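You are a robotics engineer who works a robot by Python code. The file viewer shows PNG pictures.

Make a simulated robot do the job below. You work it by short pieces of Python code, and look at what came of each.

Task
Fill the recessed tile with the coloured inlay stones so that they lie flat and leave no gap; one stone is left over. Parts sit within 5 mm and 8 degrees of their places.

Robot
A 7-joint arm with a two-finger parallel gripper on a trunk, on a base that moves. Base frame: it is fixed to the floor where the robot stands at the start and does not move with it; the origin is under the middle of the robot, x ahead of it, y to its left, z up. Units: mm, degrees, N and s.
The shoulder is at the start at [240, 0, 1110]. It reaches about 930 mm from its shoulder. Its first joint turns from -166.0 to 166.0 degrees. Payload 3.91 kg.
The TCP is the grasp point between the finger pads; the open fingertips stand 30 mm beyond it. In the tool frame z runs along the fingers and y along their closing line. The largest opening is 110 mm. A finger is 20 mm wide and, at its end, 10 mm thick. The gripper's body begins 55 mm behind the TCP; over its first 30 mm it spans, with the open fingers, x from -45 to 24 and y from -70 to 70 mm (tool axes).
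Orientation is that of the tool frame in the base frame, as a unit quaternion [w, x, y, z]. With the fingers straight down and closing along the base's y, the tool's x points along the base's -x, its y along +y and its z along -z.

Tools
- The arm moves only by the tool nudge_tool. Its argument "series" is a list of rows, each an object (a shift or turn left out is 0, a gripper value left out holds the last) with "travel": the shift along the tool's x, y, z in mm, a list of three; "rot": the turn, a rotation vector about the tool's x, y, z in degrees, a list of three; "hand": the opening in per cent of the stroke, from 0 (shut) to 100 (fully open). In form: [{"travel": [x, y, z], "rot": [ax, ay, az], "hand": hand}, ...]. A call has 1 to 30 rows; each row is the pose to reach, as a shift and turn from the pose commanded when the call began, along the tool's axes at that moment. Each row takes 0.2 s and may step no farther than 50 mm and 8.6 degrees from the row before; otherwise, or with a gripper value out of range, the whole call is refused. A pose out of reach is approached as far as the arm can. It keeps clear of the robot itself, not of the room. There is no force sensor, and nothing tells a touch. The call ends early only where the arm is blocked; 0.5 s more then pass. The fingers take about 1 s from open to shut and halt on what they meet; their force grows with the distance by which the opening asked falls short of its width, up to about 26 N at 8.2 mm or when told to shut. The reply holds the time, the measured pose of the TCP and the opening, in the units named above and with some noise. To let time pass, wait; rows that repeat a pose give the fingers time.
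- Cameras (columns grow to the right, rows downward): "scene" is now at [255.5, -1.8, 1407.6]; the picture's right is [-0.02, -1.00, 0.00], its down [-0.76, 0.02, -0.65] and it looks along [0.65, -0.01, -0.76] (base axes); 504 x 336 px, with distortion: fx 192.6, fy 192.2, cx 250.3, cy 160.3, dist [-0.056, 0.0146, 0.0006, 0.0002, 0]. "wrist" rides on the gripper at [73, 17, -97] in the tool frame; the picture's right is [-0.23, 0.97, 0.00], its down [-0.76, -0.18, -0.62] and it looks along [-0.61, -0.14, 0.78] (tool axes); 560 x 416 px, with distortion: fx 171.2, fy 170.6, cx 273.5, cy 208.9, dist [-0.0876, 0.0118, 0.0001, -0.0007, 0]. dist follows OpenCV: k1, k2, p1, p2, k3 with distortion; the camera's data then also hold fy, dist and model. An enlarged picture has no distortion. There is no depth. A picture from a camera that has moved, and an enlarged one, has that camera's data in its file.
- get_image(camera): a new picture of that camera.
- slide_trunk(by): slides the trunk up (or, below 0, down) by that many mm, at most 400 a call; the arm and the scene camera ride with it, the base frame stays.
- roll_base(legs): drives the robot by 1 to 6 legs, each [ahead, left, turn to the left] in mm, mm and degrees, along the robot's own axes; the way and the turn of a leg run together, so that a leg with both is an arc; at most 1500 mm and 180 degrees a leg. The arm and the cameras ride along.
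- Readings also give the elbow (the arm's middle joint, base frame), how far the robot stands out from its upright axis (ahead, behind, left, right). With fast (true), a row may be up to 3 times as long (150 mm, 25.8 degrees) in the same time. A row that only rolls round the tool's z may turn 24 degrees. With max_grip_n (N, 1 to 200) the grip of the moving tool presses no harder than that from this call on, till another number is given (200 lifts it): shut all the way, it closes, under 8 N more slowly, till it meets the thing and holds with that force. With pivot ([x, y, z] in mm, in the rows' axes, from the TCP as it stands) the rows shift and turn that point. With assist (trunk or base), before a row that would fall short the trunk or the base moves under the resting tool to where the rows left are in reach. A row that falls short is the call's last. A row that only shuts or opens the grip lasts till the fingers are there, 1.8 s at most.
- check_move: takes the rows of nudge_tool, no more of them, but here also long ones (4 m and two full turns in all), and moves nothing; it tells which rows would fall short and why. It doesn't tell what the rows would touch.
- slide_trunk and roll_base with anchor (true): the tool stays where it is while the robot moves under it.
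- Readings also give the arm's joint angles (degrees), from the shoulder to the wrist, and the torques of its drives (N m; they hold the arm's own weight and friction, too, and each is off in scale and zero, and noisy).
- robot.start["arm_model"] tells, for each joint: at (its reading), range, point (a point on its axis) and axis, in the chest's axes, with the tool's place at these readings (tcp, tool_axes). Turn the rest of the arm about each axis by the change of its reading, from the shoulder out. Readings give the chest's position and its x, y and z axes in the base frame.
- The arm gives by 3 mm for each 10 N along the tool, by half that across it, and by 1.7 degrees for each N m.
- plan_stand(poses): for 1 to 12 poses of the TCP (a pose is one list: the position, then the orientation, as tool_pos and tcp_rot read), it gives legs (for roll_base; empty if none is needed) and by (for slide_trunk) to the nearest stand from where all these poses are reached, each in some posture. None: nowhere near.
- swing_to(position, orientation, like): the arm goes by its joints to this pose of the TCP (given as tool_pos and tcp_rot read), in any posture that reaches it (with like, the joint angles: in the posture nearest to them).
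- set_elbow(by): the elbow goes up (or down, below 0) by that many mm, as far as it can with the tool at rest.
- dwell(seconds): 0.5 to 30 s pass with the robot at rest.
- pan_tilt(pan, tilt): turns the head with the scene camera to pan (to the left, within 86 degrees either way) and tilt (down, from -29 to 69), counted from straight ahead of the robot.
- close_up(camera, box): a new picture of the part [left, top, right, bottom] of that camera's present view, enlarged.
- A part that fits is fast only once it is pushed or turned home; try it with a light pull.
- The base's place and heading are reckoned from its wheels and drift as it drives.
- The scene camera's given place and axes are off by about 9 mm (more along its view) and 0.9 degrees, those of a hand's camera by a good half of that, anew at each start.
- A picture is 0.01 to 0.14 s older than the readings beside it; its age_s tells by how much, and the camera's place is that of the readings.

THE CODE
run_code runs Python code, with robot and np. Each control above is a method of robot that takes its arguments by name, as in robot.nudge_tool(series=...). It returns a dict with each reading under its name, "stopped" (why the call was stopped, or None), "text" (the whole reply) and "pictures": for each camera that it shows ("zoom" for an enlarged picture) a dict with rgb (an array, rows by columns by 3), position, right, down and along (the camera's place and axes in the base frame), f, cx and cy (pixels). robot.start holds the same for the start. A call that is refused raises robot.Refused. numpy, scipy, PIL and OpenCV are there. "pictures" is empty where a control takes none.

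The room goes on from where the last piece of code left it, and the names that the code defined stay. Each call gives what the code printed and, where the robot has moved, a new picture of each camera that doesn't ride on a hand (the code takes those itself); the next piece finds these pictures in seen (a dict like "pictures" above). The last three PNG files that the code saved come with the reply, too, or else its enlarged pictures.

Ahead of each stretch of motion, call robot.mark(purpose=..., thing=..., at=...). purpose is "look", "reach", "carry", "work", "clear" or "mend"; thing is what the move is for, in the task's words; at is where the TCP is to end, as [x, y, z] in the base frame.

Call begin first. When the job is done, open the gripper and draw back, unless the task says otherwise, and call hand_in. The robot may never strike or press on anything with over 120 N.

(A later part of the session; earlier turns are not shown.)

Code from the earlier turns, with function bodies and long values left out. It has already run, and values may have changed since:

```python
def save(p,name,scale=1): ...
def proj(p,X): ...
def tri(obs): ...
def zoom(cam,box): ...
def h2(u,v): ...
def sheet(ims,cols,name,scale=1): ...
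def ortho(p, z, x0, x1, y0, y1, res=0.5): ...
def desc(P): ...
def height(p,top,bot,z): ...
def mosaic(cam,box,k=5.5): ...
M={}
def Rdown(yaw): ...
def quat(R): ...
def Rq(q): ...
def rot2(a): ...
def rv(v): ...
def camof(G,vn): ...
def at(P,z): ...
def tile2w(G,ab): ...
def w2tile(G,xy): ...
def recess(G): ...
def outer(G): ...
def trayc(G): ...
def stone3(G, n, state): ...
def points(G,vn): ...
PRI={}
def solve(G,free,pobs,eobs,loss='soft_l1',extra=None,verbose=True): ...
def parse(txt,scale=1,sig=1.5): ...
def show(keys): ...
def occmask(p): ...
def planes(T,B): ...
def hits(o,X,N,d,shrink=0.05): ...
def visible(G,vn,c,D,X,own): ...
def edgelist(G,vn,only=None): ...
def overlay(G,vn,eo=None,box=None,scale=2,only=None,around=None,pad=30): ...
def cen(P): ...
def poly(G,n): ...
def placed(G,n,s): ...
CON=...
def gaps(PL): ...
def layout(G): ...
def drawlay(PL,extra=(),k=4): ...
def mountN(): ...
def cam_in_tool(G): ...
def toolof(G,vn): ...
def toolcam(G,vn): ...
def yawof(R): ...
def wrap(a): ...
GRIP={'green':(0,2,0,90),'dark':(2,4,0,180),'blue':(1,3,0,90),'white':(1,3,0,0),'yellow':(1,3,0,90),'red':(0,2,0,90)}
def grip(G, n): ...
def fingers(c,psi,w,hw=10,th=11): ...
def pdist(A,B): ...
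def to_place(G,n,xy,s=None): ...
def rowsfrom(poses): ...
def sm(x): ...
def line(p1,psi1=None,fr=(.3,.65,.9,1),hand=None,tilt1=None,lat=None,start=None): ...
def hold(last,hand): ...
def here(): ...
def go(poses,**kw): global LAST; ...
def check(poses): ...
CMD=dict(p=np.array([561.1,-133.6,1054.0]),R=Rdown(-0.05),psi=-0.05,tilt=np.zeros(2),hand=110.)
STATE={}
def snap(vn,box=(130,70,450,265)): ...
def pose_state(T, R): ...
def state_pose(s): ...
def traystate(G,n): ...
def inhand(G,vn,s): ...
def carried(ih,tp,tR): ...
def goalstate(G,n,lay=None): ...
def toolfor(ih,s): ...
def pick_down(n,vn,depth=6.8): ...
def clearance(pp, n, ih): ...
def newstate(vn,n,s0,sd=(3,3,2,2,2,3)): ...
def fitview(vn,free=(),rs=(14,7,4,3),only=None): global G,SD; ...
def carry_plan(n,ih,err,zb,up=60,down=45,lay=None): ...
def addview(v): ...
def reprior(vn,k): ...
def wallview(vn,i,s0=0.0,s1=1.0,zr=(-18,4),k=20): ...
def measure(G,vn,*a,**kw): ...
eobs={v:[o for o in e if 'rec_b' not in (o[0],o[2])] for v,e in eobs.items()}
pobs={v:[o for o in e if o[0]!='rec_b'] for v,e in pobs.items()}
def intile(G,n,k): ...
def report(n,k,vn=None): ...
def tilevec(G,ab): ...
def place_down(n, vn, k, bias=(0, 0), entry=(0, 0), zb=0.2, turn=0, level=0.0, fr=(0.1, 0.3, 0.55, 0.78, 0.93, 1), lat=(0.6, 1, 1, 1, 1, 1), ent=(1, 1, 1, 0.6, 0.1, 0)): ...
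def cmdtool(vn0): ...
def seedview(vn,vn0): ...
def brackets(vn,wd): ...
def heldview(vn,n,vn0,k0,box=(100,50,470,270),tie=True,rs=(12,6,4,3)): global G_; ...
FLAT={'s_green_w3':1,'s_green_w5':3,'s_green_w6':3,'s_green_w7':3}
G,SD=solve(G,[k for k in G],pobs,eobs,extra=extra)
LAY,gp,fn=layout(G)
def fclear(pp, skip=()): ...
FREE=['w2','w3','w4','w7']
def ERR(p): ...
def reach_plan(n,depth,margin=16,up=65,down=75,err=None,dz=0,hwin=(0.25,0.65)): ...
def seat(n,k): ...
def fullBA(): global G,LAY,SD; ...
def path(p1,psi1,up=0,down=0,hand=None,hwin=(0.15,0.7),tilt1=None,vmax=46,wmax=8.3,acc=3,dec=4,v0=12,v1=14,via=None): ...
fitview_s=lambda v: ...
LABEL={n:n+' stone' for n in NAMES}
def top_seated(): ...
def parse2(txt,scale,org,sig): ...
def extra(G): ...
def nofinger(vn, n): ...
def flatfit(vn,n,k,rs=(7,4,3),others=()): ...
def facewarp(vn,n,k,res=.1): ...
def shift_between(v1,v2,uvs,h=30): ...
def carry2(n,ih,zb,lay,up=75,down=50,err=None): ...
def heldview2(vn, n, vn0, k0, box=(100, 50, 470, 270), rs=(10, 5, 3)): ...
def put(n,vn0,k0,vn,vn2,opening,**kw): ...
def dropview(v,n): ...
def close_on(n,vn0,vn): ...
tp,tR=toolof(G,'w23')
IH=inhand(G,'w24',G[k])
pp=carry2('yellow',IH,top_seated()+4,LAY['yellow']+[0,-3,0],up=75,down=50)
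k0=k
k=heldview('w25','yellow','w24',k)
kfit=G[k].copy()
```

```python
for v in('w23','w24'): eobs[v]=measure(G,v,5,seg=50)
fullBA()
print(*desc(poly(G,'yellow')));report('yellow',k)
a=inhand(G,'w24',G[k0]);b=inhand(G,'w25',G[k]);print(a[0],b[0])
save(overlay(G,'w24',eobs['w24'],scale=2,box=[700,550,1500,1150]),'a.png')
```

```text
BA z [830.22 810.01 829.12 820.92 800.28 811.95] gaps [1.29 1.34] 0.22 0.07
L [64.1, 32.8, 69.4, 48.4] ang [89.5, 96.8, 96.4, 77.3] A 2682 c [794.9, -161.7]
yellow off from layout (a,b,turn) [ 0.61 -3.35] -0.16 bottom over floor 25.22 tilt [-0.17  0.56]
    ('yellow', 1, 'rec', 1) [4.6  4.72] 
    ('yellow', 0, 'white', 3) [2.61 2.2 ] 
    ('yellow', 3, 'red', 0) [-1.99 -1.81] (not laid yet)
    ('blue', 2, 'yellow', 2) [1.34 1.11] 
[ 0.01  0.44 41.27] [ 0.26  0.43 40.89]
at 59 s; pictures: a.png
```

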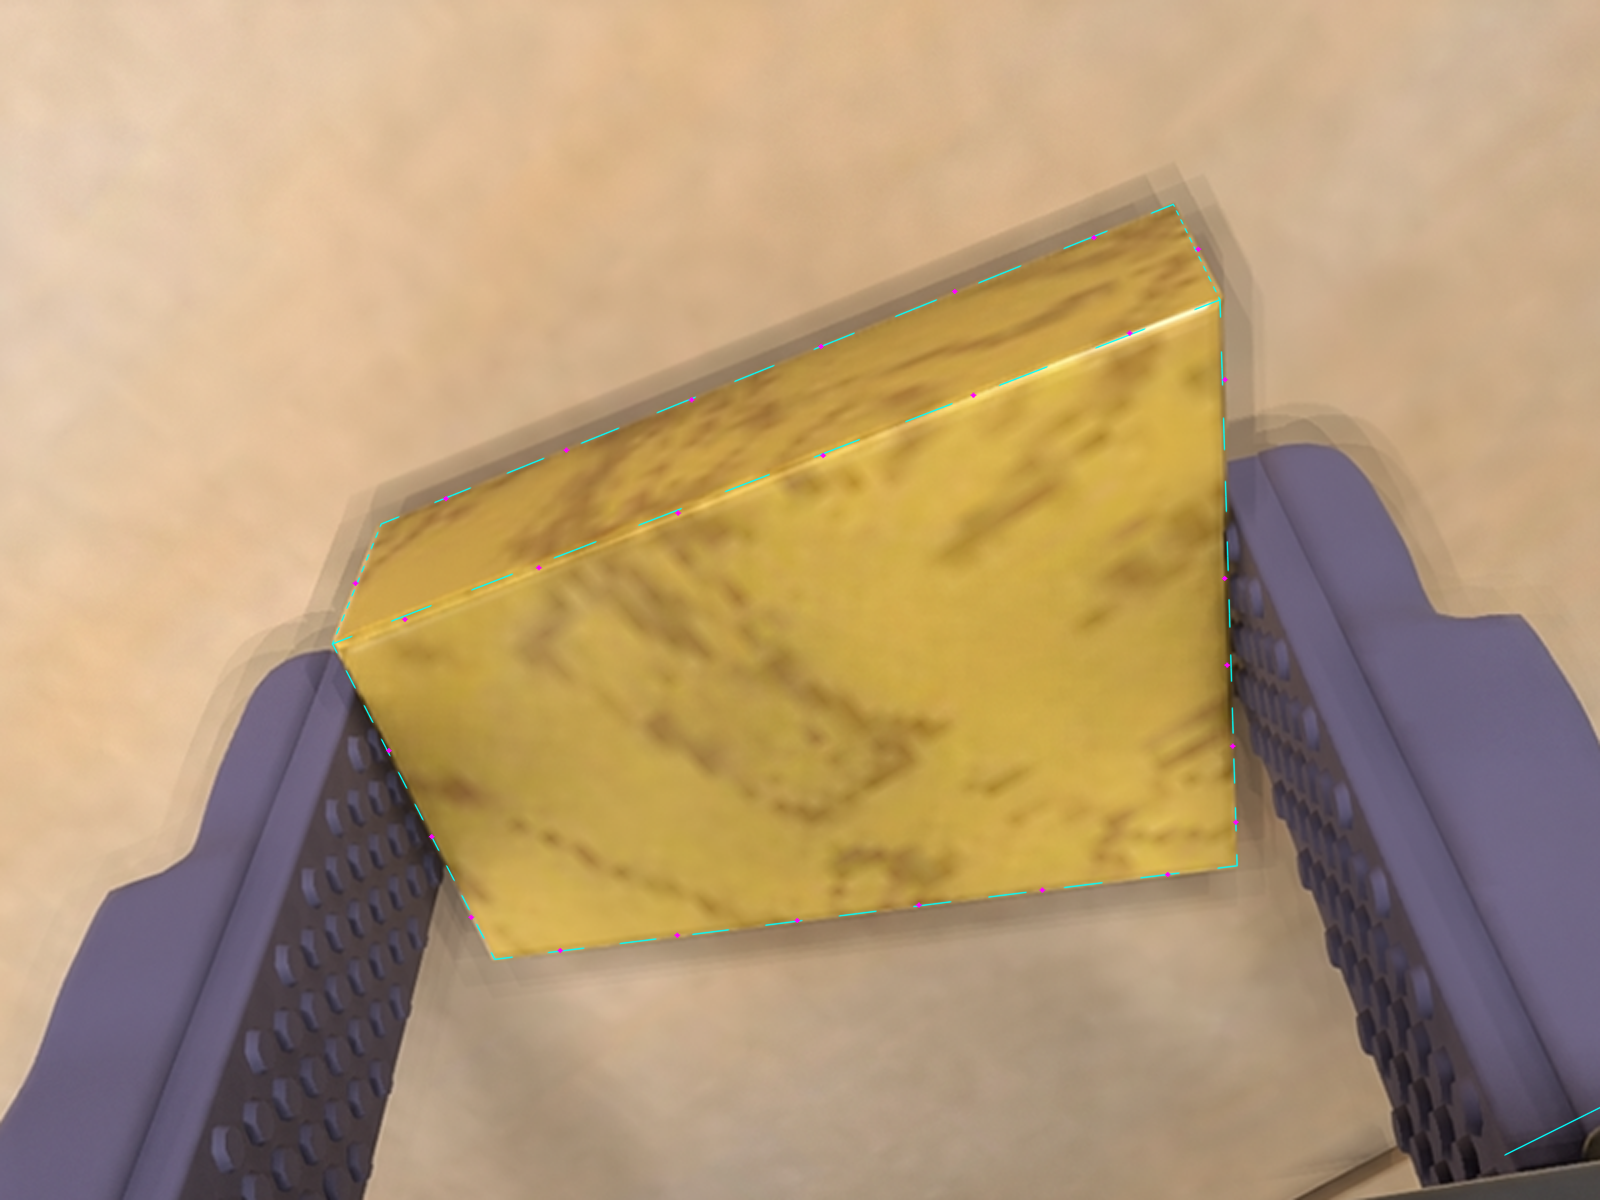

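```python
G[k]=carried(inhand(G,'w24',G[k0]),*toolof(G,'w25'));report('yellow',k)
k,ok=put('yellow','w25',k,'w26','w27',74,bias=(0,.45),entry=(-.05,-3.6),turn=-.15,zb=0.15,level=0,fr=(.08,.24,.45,.66,.84,.95,1),lat=(.6,1,1,1,1,1,1),ent=(1,1,1,.75,.35,0.06,0))
v='w27' if ok else 'w26'
save(overlay(G,v,eobs.get(v),scale=1.2,box=[400,150,1800,1300]),'a.png')
```

```text
yellow off from layout (a,b,turn) [ 0.36 -3.34] -0.12 bottom over floor 24.83 tilt [-0.02  0.69]
    ('yellow', 1, 'rec', 1) [4.61 4.7 ] 
    ('yellow', 0, 'white', 3) [2.39 1.93] 
    ('yellow', 3, 'red', 0) [-1.99 -1.84] (not laid yet)
    ('blue', 2, 'yellow', 2) [1.57 1.38] 
move [  3.76   0.6  -24.68] turn [-0.   -0.   -0.03]
7 rows; stopped: None | t 60.3 | pos [909.1, 326.8, 862.7] err [-1.8   1.03 -0.31] rot err [-0.08 -0.08 -0.09] | width 66.7 | j [-63.0, 90.5, 96.4, 87.3, 89.2, 83.6, 65.6] elbow [570.9, 441.4, 1106.4] chest [273.9, 136.4, 1107.6]
slip in hand, px [(0.0, 0.0, 0.97), (0.0, 0.25, 0.97), (-0.25, -0.25, 0.89), (0.0, 0.0, 0.97)]
yellow off from layout (a,b,turn) [0.04 0.4 ] -0.15 bottom over floor 0.11 tilt [0.09 0.67]
    ('yellow', 1, 'rec', 1) [0.85 0.96] 
    ('yellow', 0, 'white', 3) [1.57 1.15] 
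    ('yellow', 3, 'red', 0) [1.68 1.86] (not laid yet)
    ('blue', 2, 'yellow', 2) [1.51 1.27] 
held back by [-0.06 -0.12 -0.04] torques [1.46, 23.0, -7.83, 0.16, -0.12, -0.13, -0.07]
1 rows; stopped: None | t 61.0 | pos [909.1, 326.7, 862.6] err [-1.8   0.93 -0.41] rot err [-0.08 -0.08 -0.09] | width 73.9 | j [-63.0, 90.5, 96.4, 87.3, 89.2, 83.6, 65.7] elbow [570.9, 441.4, 1106.4] chest [273.8, 136.4, 1107.6]
settled by, px [(0.25, 0.25, 0.96), (0.25, 0.5, 0.97), (0.0, 0.0, 0.9), (0.25, 0.5, 0.97)]
rms {'w27': (0.88, 106)}
w27 view corr [-0.23  0.54  0.22  0.01  0.15 -0.06] | tool-cmd [-1.37  1.85 -0.75] [ 0.07 -0.02 -0.01]
yellow off from layout (a,b,turn) [-0.15  0.6 ] 0.05 bottom over floor 0.01 tilt [ 0. -0.]
    ('yellow', 1, 'rec', 1) [0.72 0.71] 
    ('yellow', 0, 'white', 3) [1.47 0.83] 
    ('yellow', 3, 'red', 0) [1.95 1.95] (not laid yet)
    ('blue', 2, 'yellow', 2) [1.54 1.55]
at 61 s; pictures: scene, a.png
```

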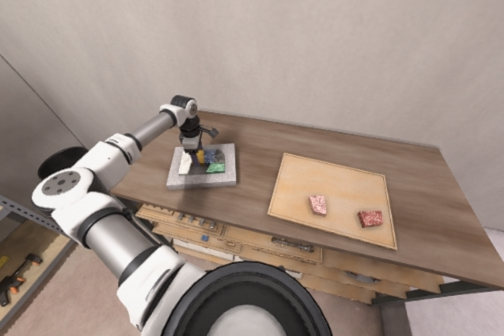

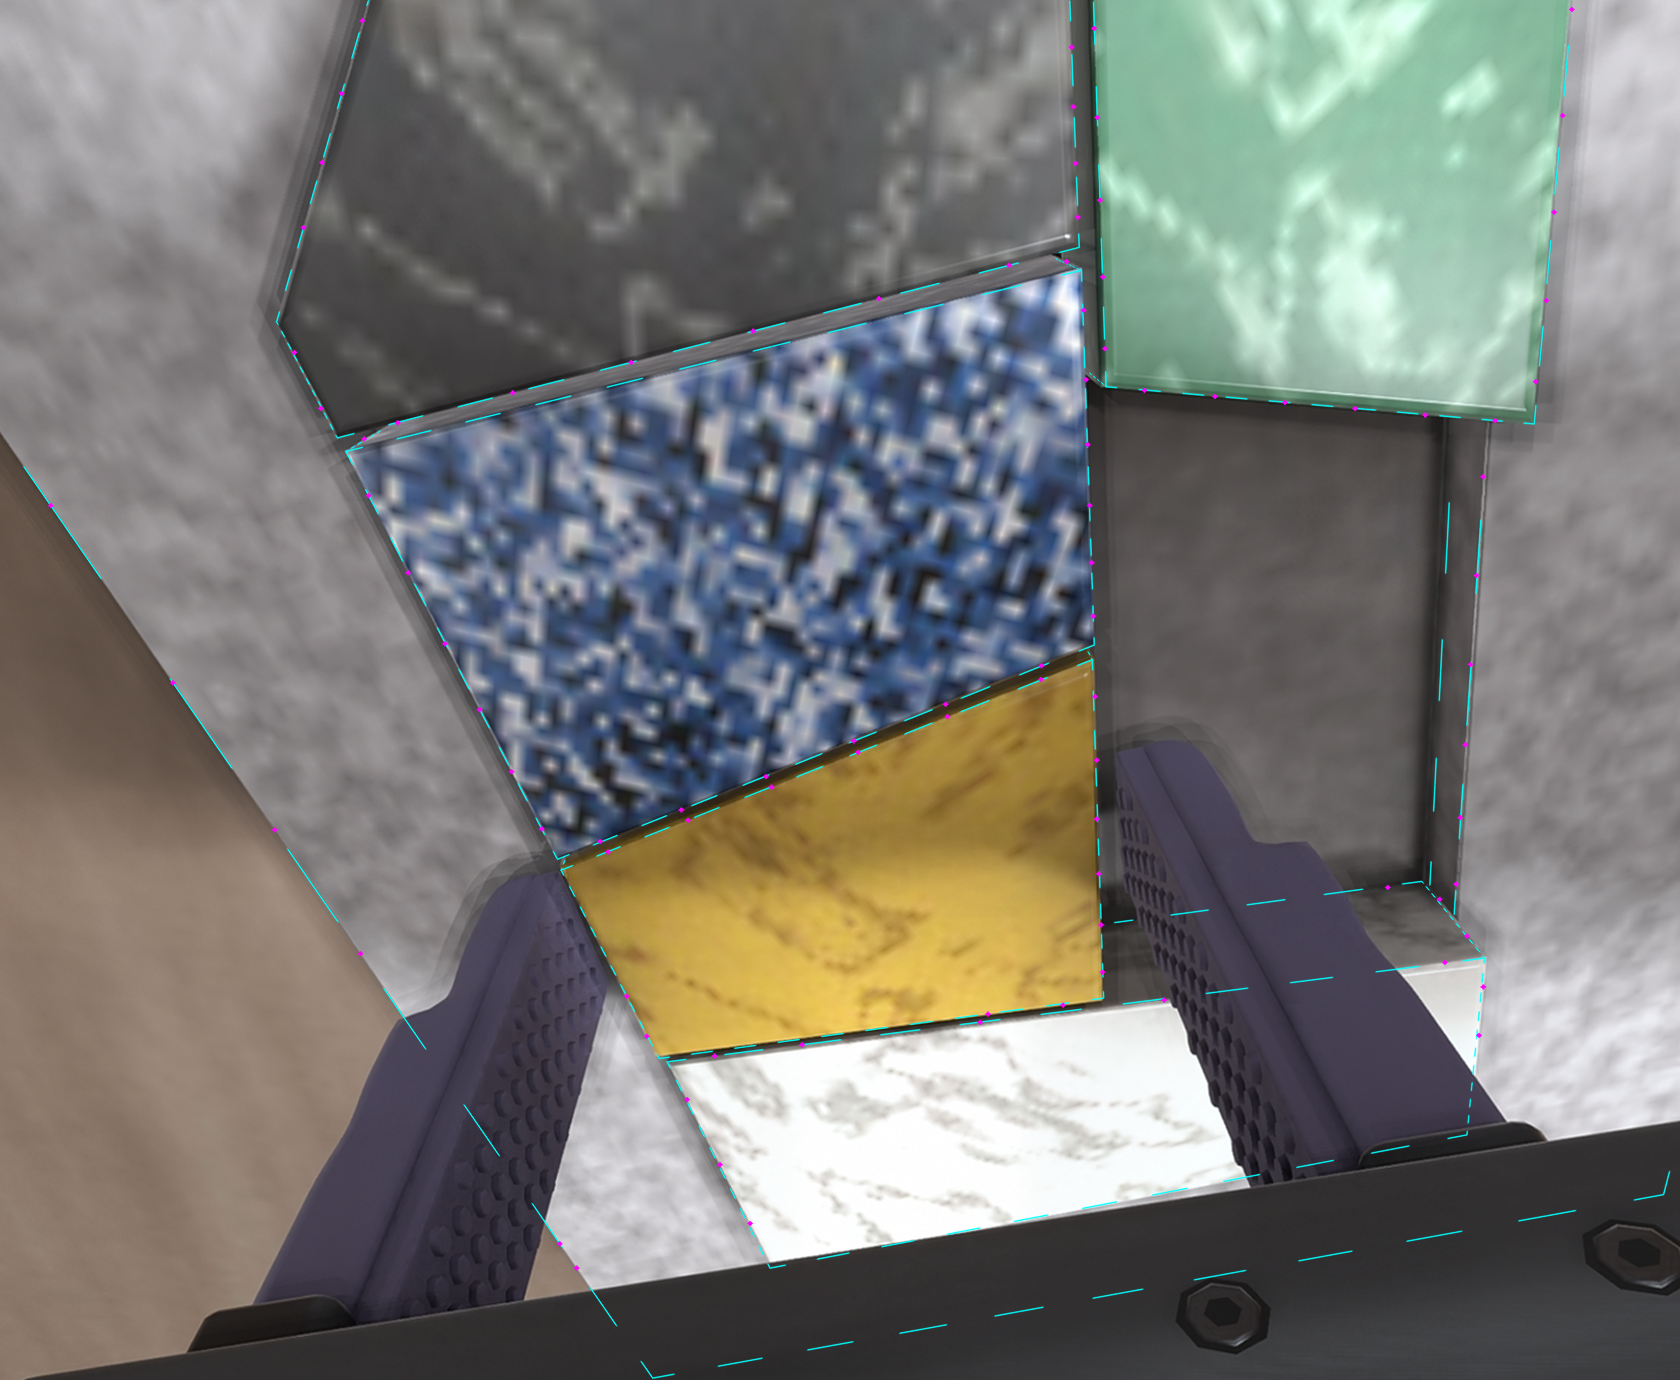

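```python
seat('yellow',k);dropview('w26','yellow');FREE.append('w27')
GRIP['red']=(0,2,5.5,90)
pp=reach_plan('red',4.5,margin=16,hwin=(0.25,0.65))
pp[-1:]=line(pp[-1][0],fr=(.7,1),start=pp[-2],hand=pp[-1][2])
c,psi,wd,pl=grip(G,'red');print(w2tile(G,to_place(G,'red',c)),w2tile(G,to_place(G,'red',cen(poly(G,'red')))),ERR(pp[-1][0]))
print(len(pp),fclear(pp),check(pp),[q[0].round().tolist() for q in pp[:3]+pp[-5:]],pp[-1][2:4])
assert fclear(pp)[0]>1.5
robot.mark(purpose='reach',thing=LABEL['red'],at=pp[-1][0].tolist())
r=go(pp)
snap('w28',(100,50,470,270))
fitview('w28',[],rs=(14,8,4,3))
tp,tR=toolof(G,'w28');print('tool',tp,yawof(tR),'grip',grip(G,'red'),'depth',G['z'][0]-(tp[2]-30))
save(overlay(G,'w28',eobs['w28'],scale=.8),'a.png')
M['s7']=mosaic('scene',[155,135,245,195]);addview('s7');M['s7']['state']=dict(STATE)
save(overlay(G,'s7',scale=3),'b.png')
```

```text
[[78.85 23.57]] [[73.38 24.31]] [-0.59  1.45 -0.59]
21 (3.2, 'yellow', 0) every row is in reach [[911.0, 326.0, 871.0], [910.0, 324.0, 886.0], [896.0, 293.0, 904.0], [645.0, -266.0, 884.0], [645.0, -268.0, 870.0], [645.0, -268.0, 861.0], [645.0, -268.0, 858.0], [645.0, -268.0, 856.0]] (np.float64(61.60953869157805), np.float64(92.03396691543298))
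21 rows; stopped: None | t 65.6 | pos [645.3, -268.6, 855.8] err [ 0.78 -0.6  -0.5 ] rot err [-0.16 -0.16  0.4 ] | width 61.9 | j [3.6, 91.6, 99.1, 106.2, 91.0, 80.8, -22.1] elbow [731.2, 80.3, 1117.3] chest [272.6, 136.0, 1115.0]
rms {'w28': (1.19, 18)}
w28 view corr [-0.42  1.62 -2.05  0.06  0.02 -0.01] | tool-cmd [-0.32  2.73 -1.96] [-0.06 -0.05  0.32]
tool [ 644.2  -265.27  854.34] 92.35191180650007 grip (array([ 643.93, -266.56]), np.float64(92.03396691543298), np.float64(45.60953869157805), np.float64(90.3702432241722)) depth 5.8756447900767625
at 66 s; pictures: scene, a.png, b.png
```

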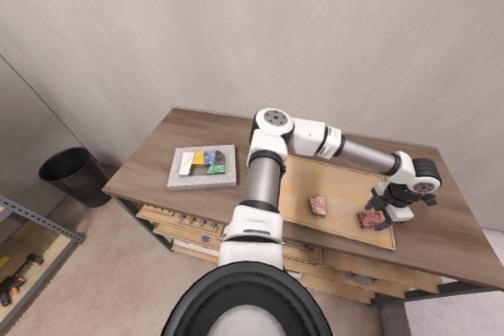

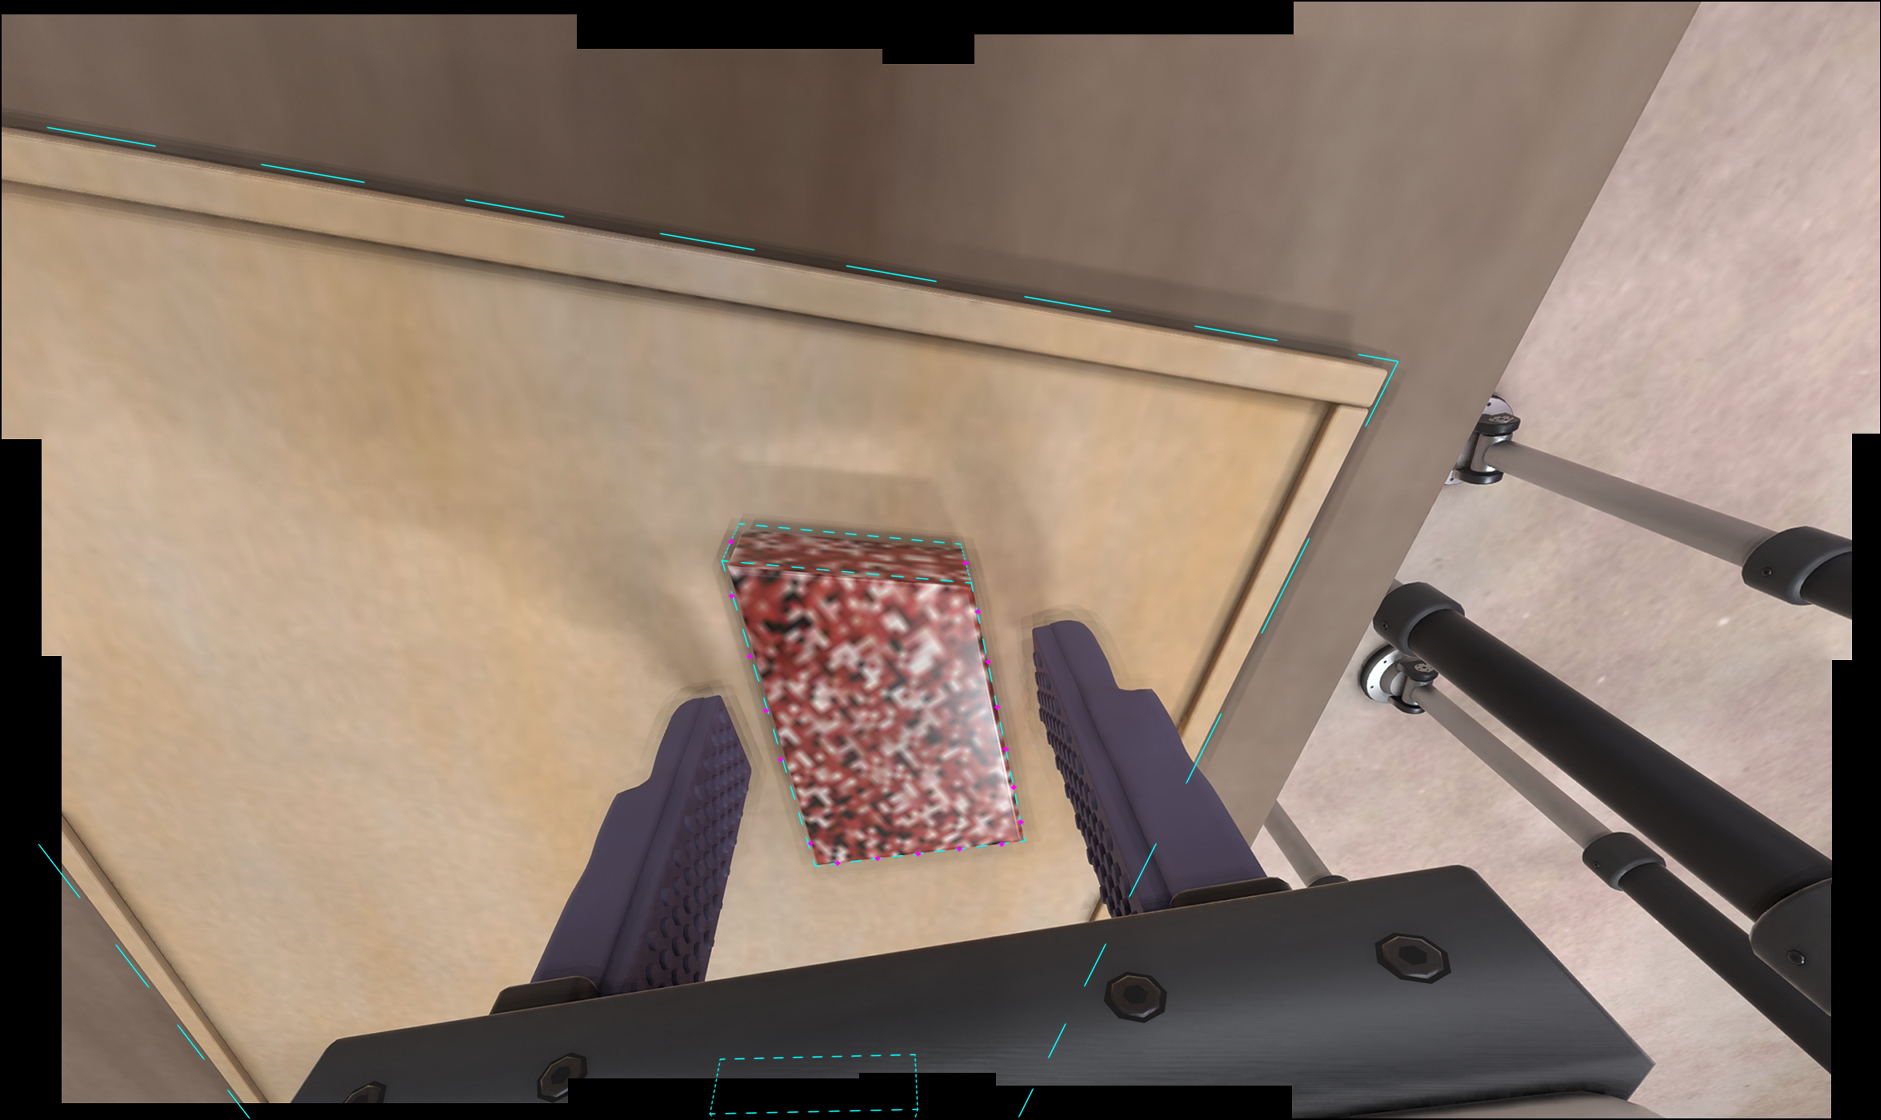

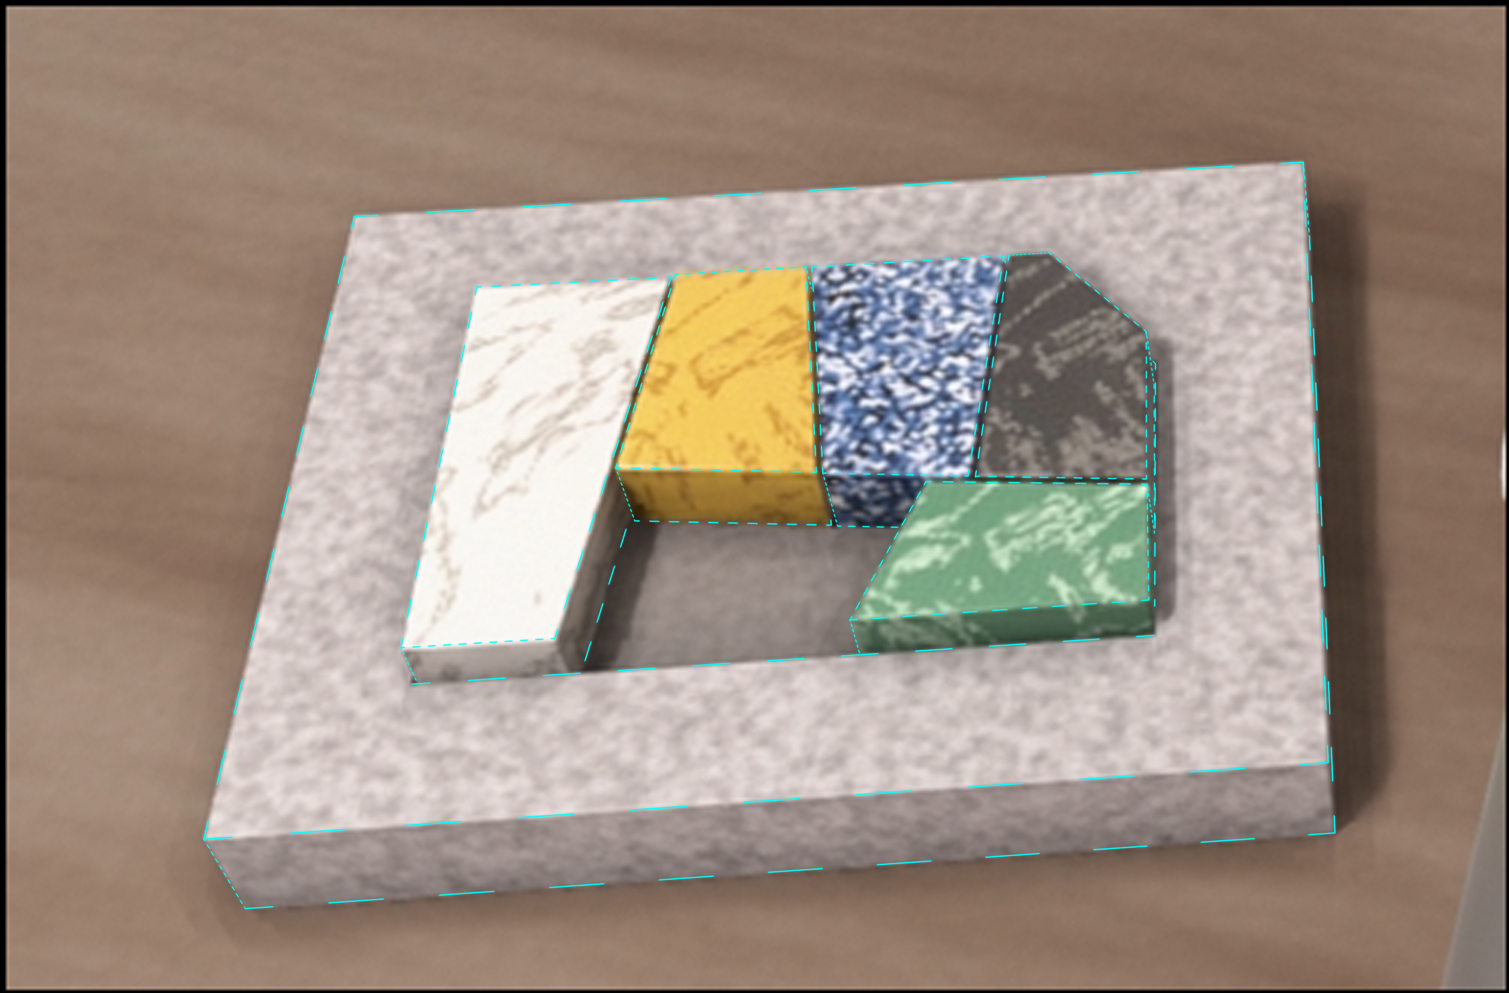

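```python
save(M['w28']['rgb'][620:1120,870:1320],'a.png',3)
```

```text
at 66 s; pictures: a.png
```

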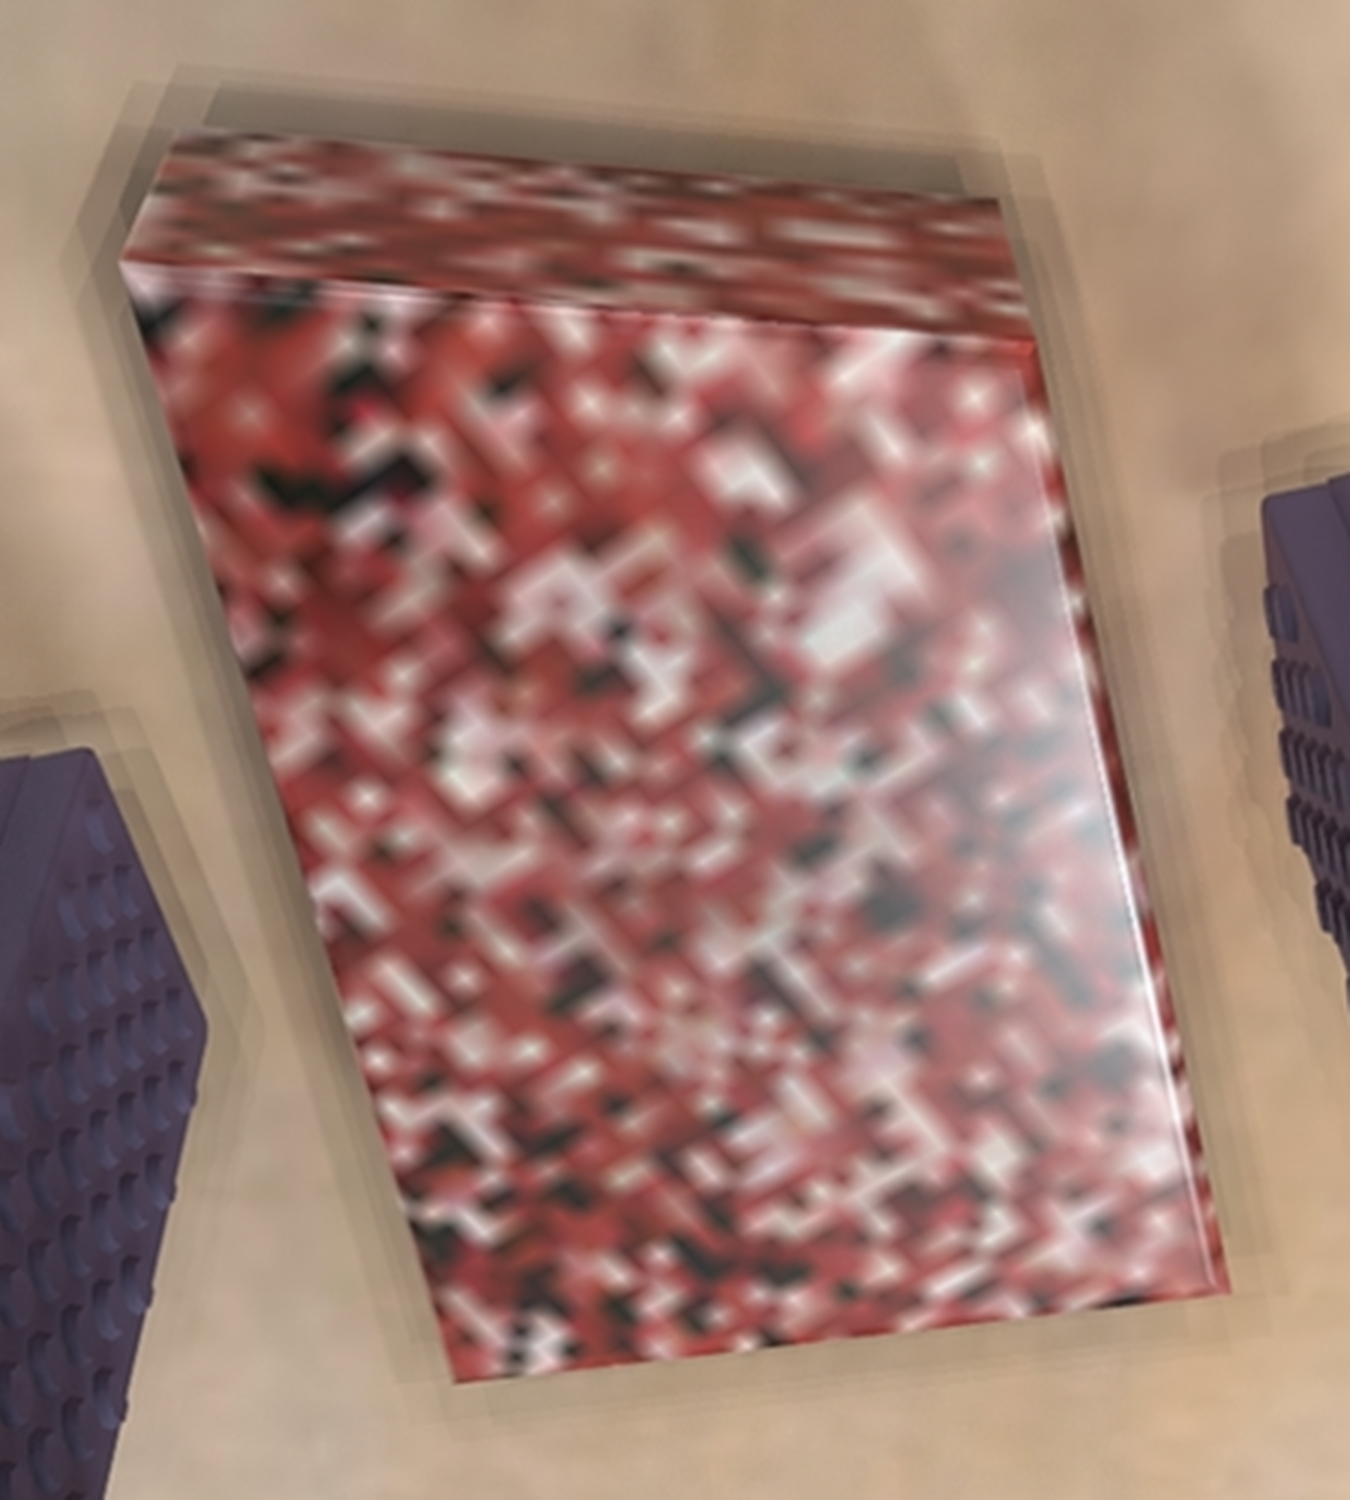

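```python
pobs['w28']=parse2("red t1 120 262 t2 1035 343 t3 1232 1294 t0 454 1384 b1 174 130 b2 997 199",3,(870,620),0.7)+parse("tray t3 1389 370",.8,2)
G['v_w28']*=0
G.update(solve(G,['v_w28'],{'w28':pobs['w28']},{})[0])
eobs['w28']=measure(G,'w28',4,seg=50)
fitview_s('s7');eobs['s7']=measure(G,'s7',2.5,only=['rec','out']+list(STATE))
fullBA();FREE.append('w28')
tp,tR=toolof(G,'w28');print('tool',tp,tp-CMD['p'],G['v_w28'],yawof(tR),'grip',grip(G,'red'),'depth',G['z'][0]-(tp[2]-30));print(*desc(poly(G,'red')))
save(overlay(G,'w28',eobs['w28'],scale=2.5,box=[850,600,1350,1130]),'a.png')
```

```text
rms {'w28': (0.92, 14)}
BA z [830.22 810.05 829.08 820.94 800.25 811.89] gaps [1.27 1.33] 0.2 0.07
tool [ 644.39 -266.98  856.32] [-0.13  1.02  0.02] [-0.17  0.03  0.03 -0.01  0.05  0.  ] 92.36321922734375 grip (array([ 643.95, -266.55]), np.float64(92.02129019443313), np.float64(45.69801069282879), np.float64(90.34872623373525)) depth 3.895326735753315
L [73.1, 43.7, 62.8, 49.0] ang [90.6, 75.2, 110.9, 83.2] A 3071 c [643.6, -261.8]
at 66 s; pictures: a.png
```

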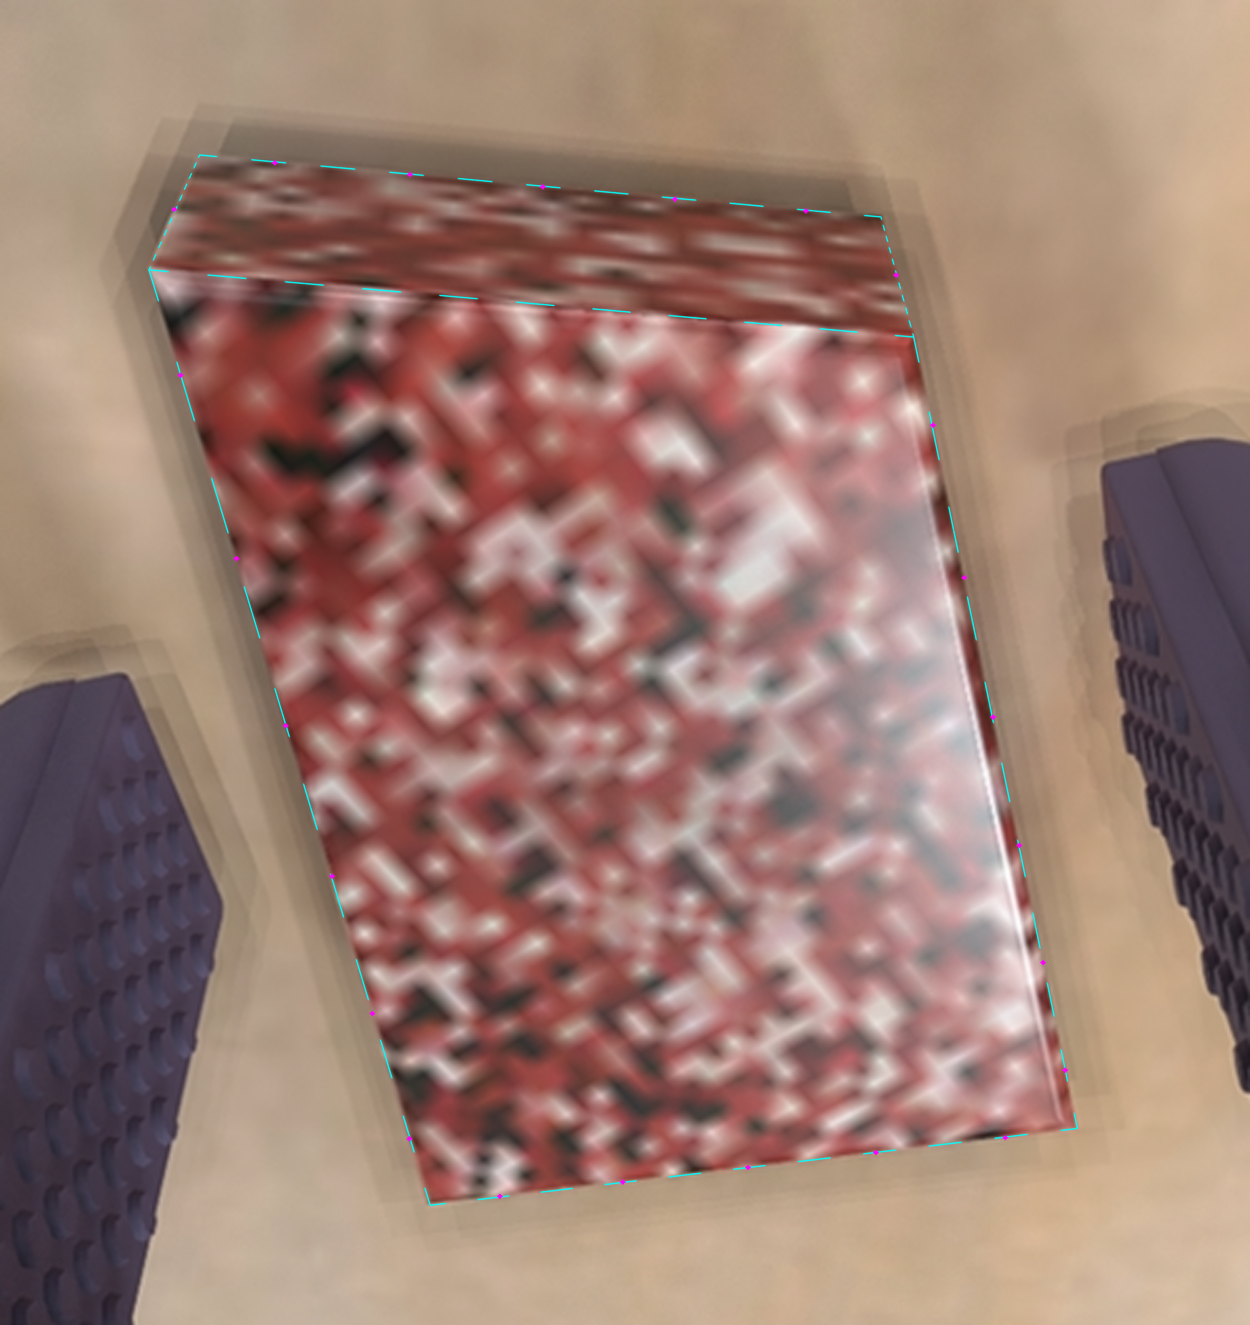

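```python
pp=line(CMD['p']+[0,0,-.8],fr=(1,));pp+=hold(pp[-1],0)
robot.mark(purpose='reach',thing=LABEL['red'],at=pp[-1][0].tolist())
go(pp)
snap('w29',(100,50,470,270));seedview('w29','w28')
PRI['v_w29']=(G['v_w29'].copy(),np.array([.4,.4,.4,.1,.1,.1]))
k=newstate('w29','red',traystate(G,'red'),(1,1,.05,.05,.05,2))
fitview('w29',[k],rs=(10,5,3));FLAT[k]=1;PRI[k]=(G[k].copy(),np.array([3,3,5,3,3,3.]))
IH=inhand(G,'w29',G[k]);print('stone moved',G[k]-traystate(G,'red'),'grip depth',30-(IH[0][2]-(G['z'][0]-G['z'][1])))
save(overlay(G,'w29',eobs['w29'],scale=2.2,box=[800,600,1420,1150]),'a.png')
```

```text
2 rows; stopped: None | t 67.0 | pos [645.2, -268.5, 855.4] err [ 0.68 -0.5  -0.1 ] rot err [-0.16 -0.    0.4 ] | width 45.0 | j [3.6, 91.6, 99.1, 106.2, 91.1, 80.7, -22.1] elbow [731.2, 80.3, 1117.3] chest [272.6, 136.0, 1115.0]
rms {'w29': (0.62, 21)}
w29 view corr [-0.19 -0.07  0.02  0.02  0.02  0.01] | tool-cmd [-0.13  1.06  0.34] [-0.11 -0.04  0.33]
stone moved [ 0.14 -0.   -0.    0.    0.    0.03] grip depth 4.383904674298762
at 67 s; pictures: scene, a.png
```

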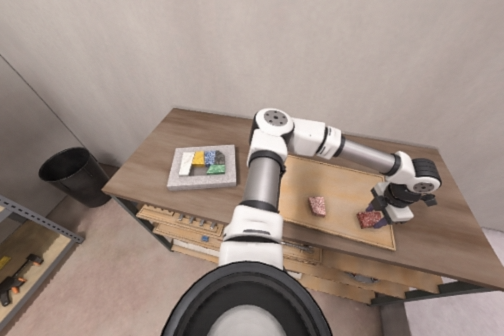

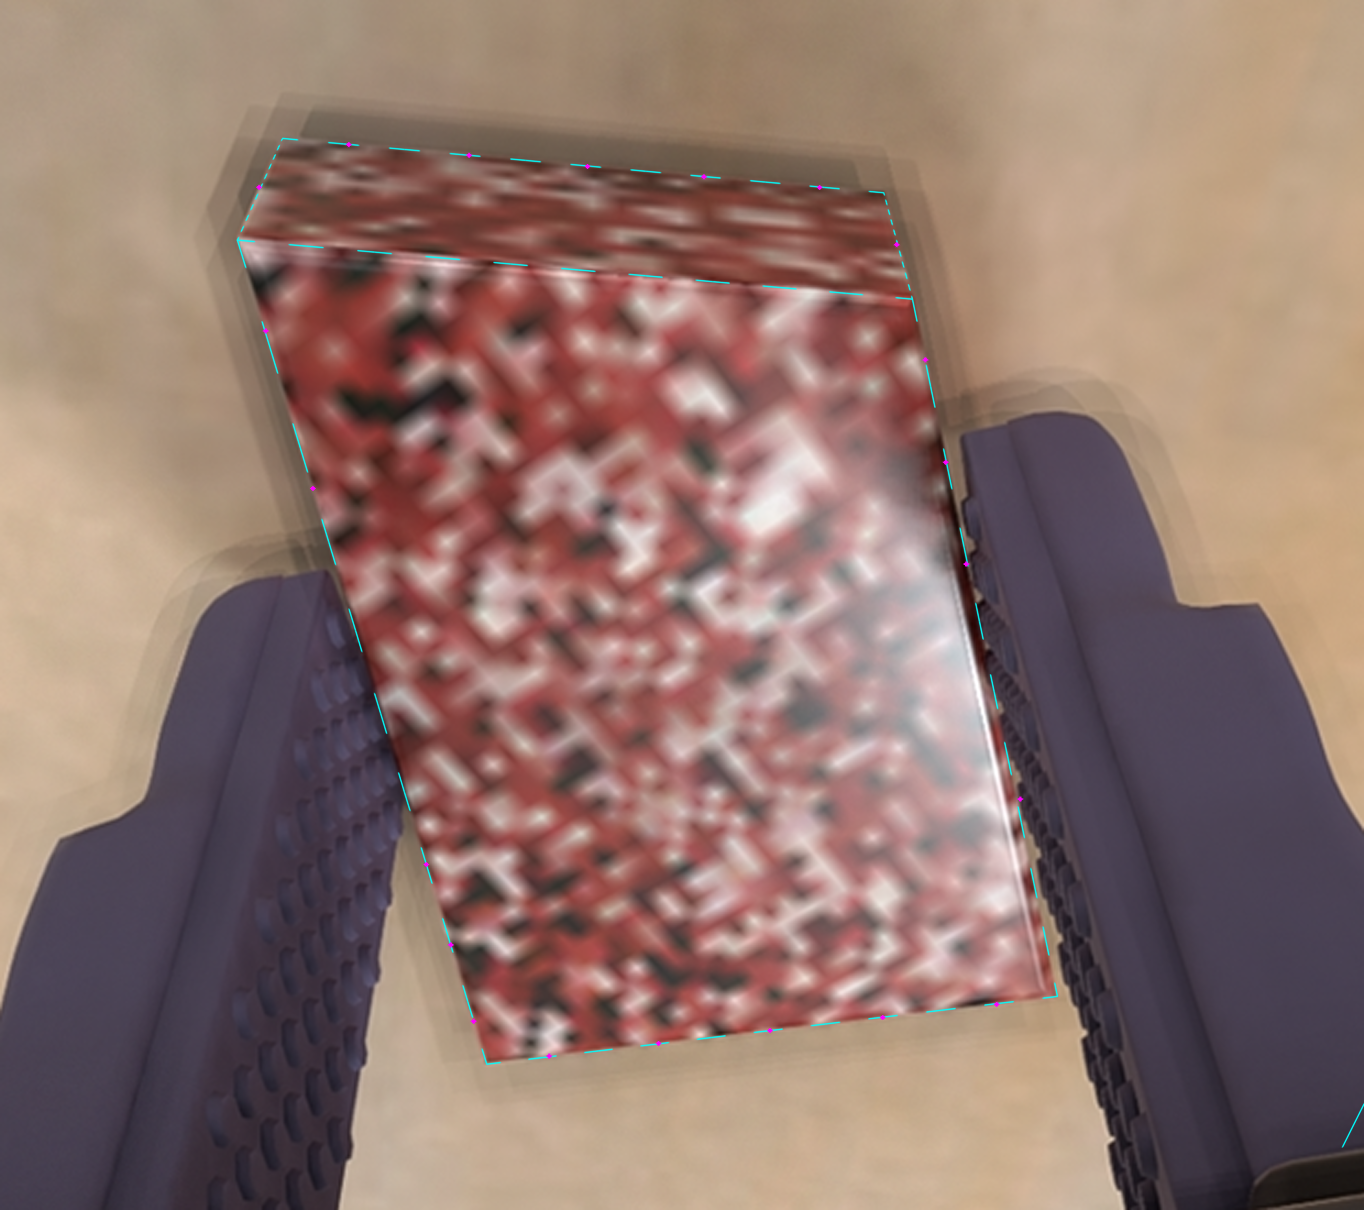

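```python
def centred(n):
    idx=[i for i,c in enumerate(CON) if n in(c[0],c[2])]
    def f(x):
        PLx={m:intile(G,m,STATE[m]) for m in STATE};PLx[n]=placed(G,n,LAY[n]+x[:3]);PLx['rec']=recess(G)
        return gaps(PLx)[idx].ravel()
    from scipy.optimize import minimize
    s=minimize(lambda x:np.sum(np.exp(-3*f(x))),np.zeros(3),method='Nelder-Mead',options=dict(initial_simplex=np.vstack([np.zeros(3),np.eye(3)*.3]),xatol=1e-3,fatol=1e-7));return s.x,f(s.x)
off,g=centred('red');print(off,g)
s=goalstate(G,'red',LAY['red']+off);s[2]=top_seated()+4.5;tp,tR=toolfor(IH,s);psi=yawof(tR);tgt=tp-ERR(tp)
pp=path(tgt+[0,0,4.5],psi,up=70,down=50,dec=4,acc=4,v1=12,vmax=42)
pp+=line(tgt,psi,fr=(.7,1),start=pp[-1])
print(len(pp),clearance(pp,'red',IH),clearance(pp[:-4],'red',IH),check(pp),[q[0].round(1).tolist() for q in pp[:4]+pp[-7:]],pp[-1][3])
assert clearance(pp,'red',IH)[0]>3.5
robot.mark(purpose='carry',thing=LABEL['red'],at=(toolfor(IH,goalstate(G,'red'))[0]+[0,0,5]).tolist())
r=go(pp)
k0=k
k,sh=heldview2('w30','red','w29',k0,rs=(14,8,4,3))
report('red',k)
save(overlay(G,'w30',M['w30']['tmp_e'],scale=1.2,box=[300,150,1700,1300]),'a.png')
```

```text
[ 0.15  0.15 -0.15] [1.23 1.57 1.89 1.72 1.73 1.62 1.83 2.17 1.54 1.49]
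23 (np.float64(5.1), 'white', 22) (np.float64(24.7), 'green', 18) every row is in reach [[644.5, -268.0, 860.5], [644.5, -268.0, 870.5], [646.3, -263.2, 885.5], [657.7, -231.4, 901.4], [834.0, 256.7, 930.2], [847.5, 294.0, 925.0], [853.3, 310.0, 911.7], [853.3, 310.1, 901.7], [853.3, 310.1, 896.7], [853.3, 310.1, 893.6], [853.3, 310.1, 892.2]] 90.50754063792718
23 rows; stopped: None | t 71.9 | pos [852.1, 310.6, 893.0] err [-1.18  0.53  0.8 ] rot err [0.  0.  0.3] | width 45.0 | j [-70.7, 92.1, 94.6, 101.7, 88.9, 85.0, 58.5] elbow [524.9, 461.9, 1130.2] chest [273.4, 135.9, 1117.0]
slip in hand, px [(-0.25, 0.0, 0.96), (0.25, 0.0, 0.96), (0.25, 0.0, 0.94), (0.0, 0.0, 0.97)]
red off from layout (a,b,turn) [0.17 0.19] 0.03 bottom over floor 24.56 tilt [0.12 0.09]
    ('red', 2, 'rec', 4) [1.36 1.5 ] 
    ('red', 3, 'white', 3) [1.99 1.66] 
    ('yellow', 3, 'red', 0) [1.63 1.68] 
    ('red', 1, 'green', 3) [1.93 2.13] 
    ('blue', 1, 'red', 0) [1.37 1.39]
at 72 s; pictures: scene, a.png
```

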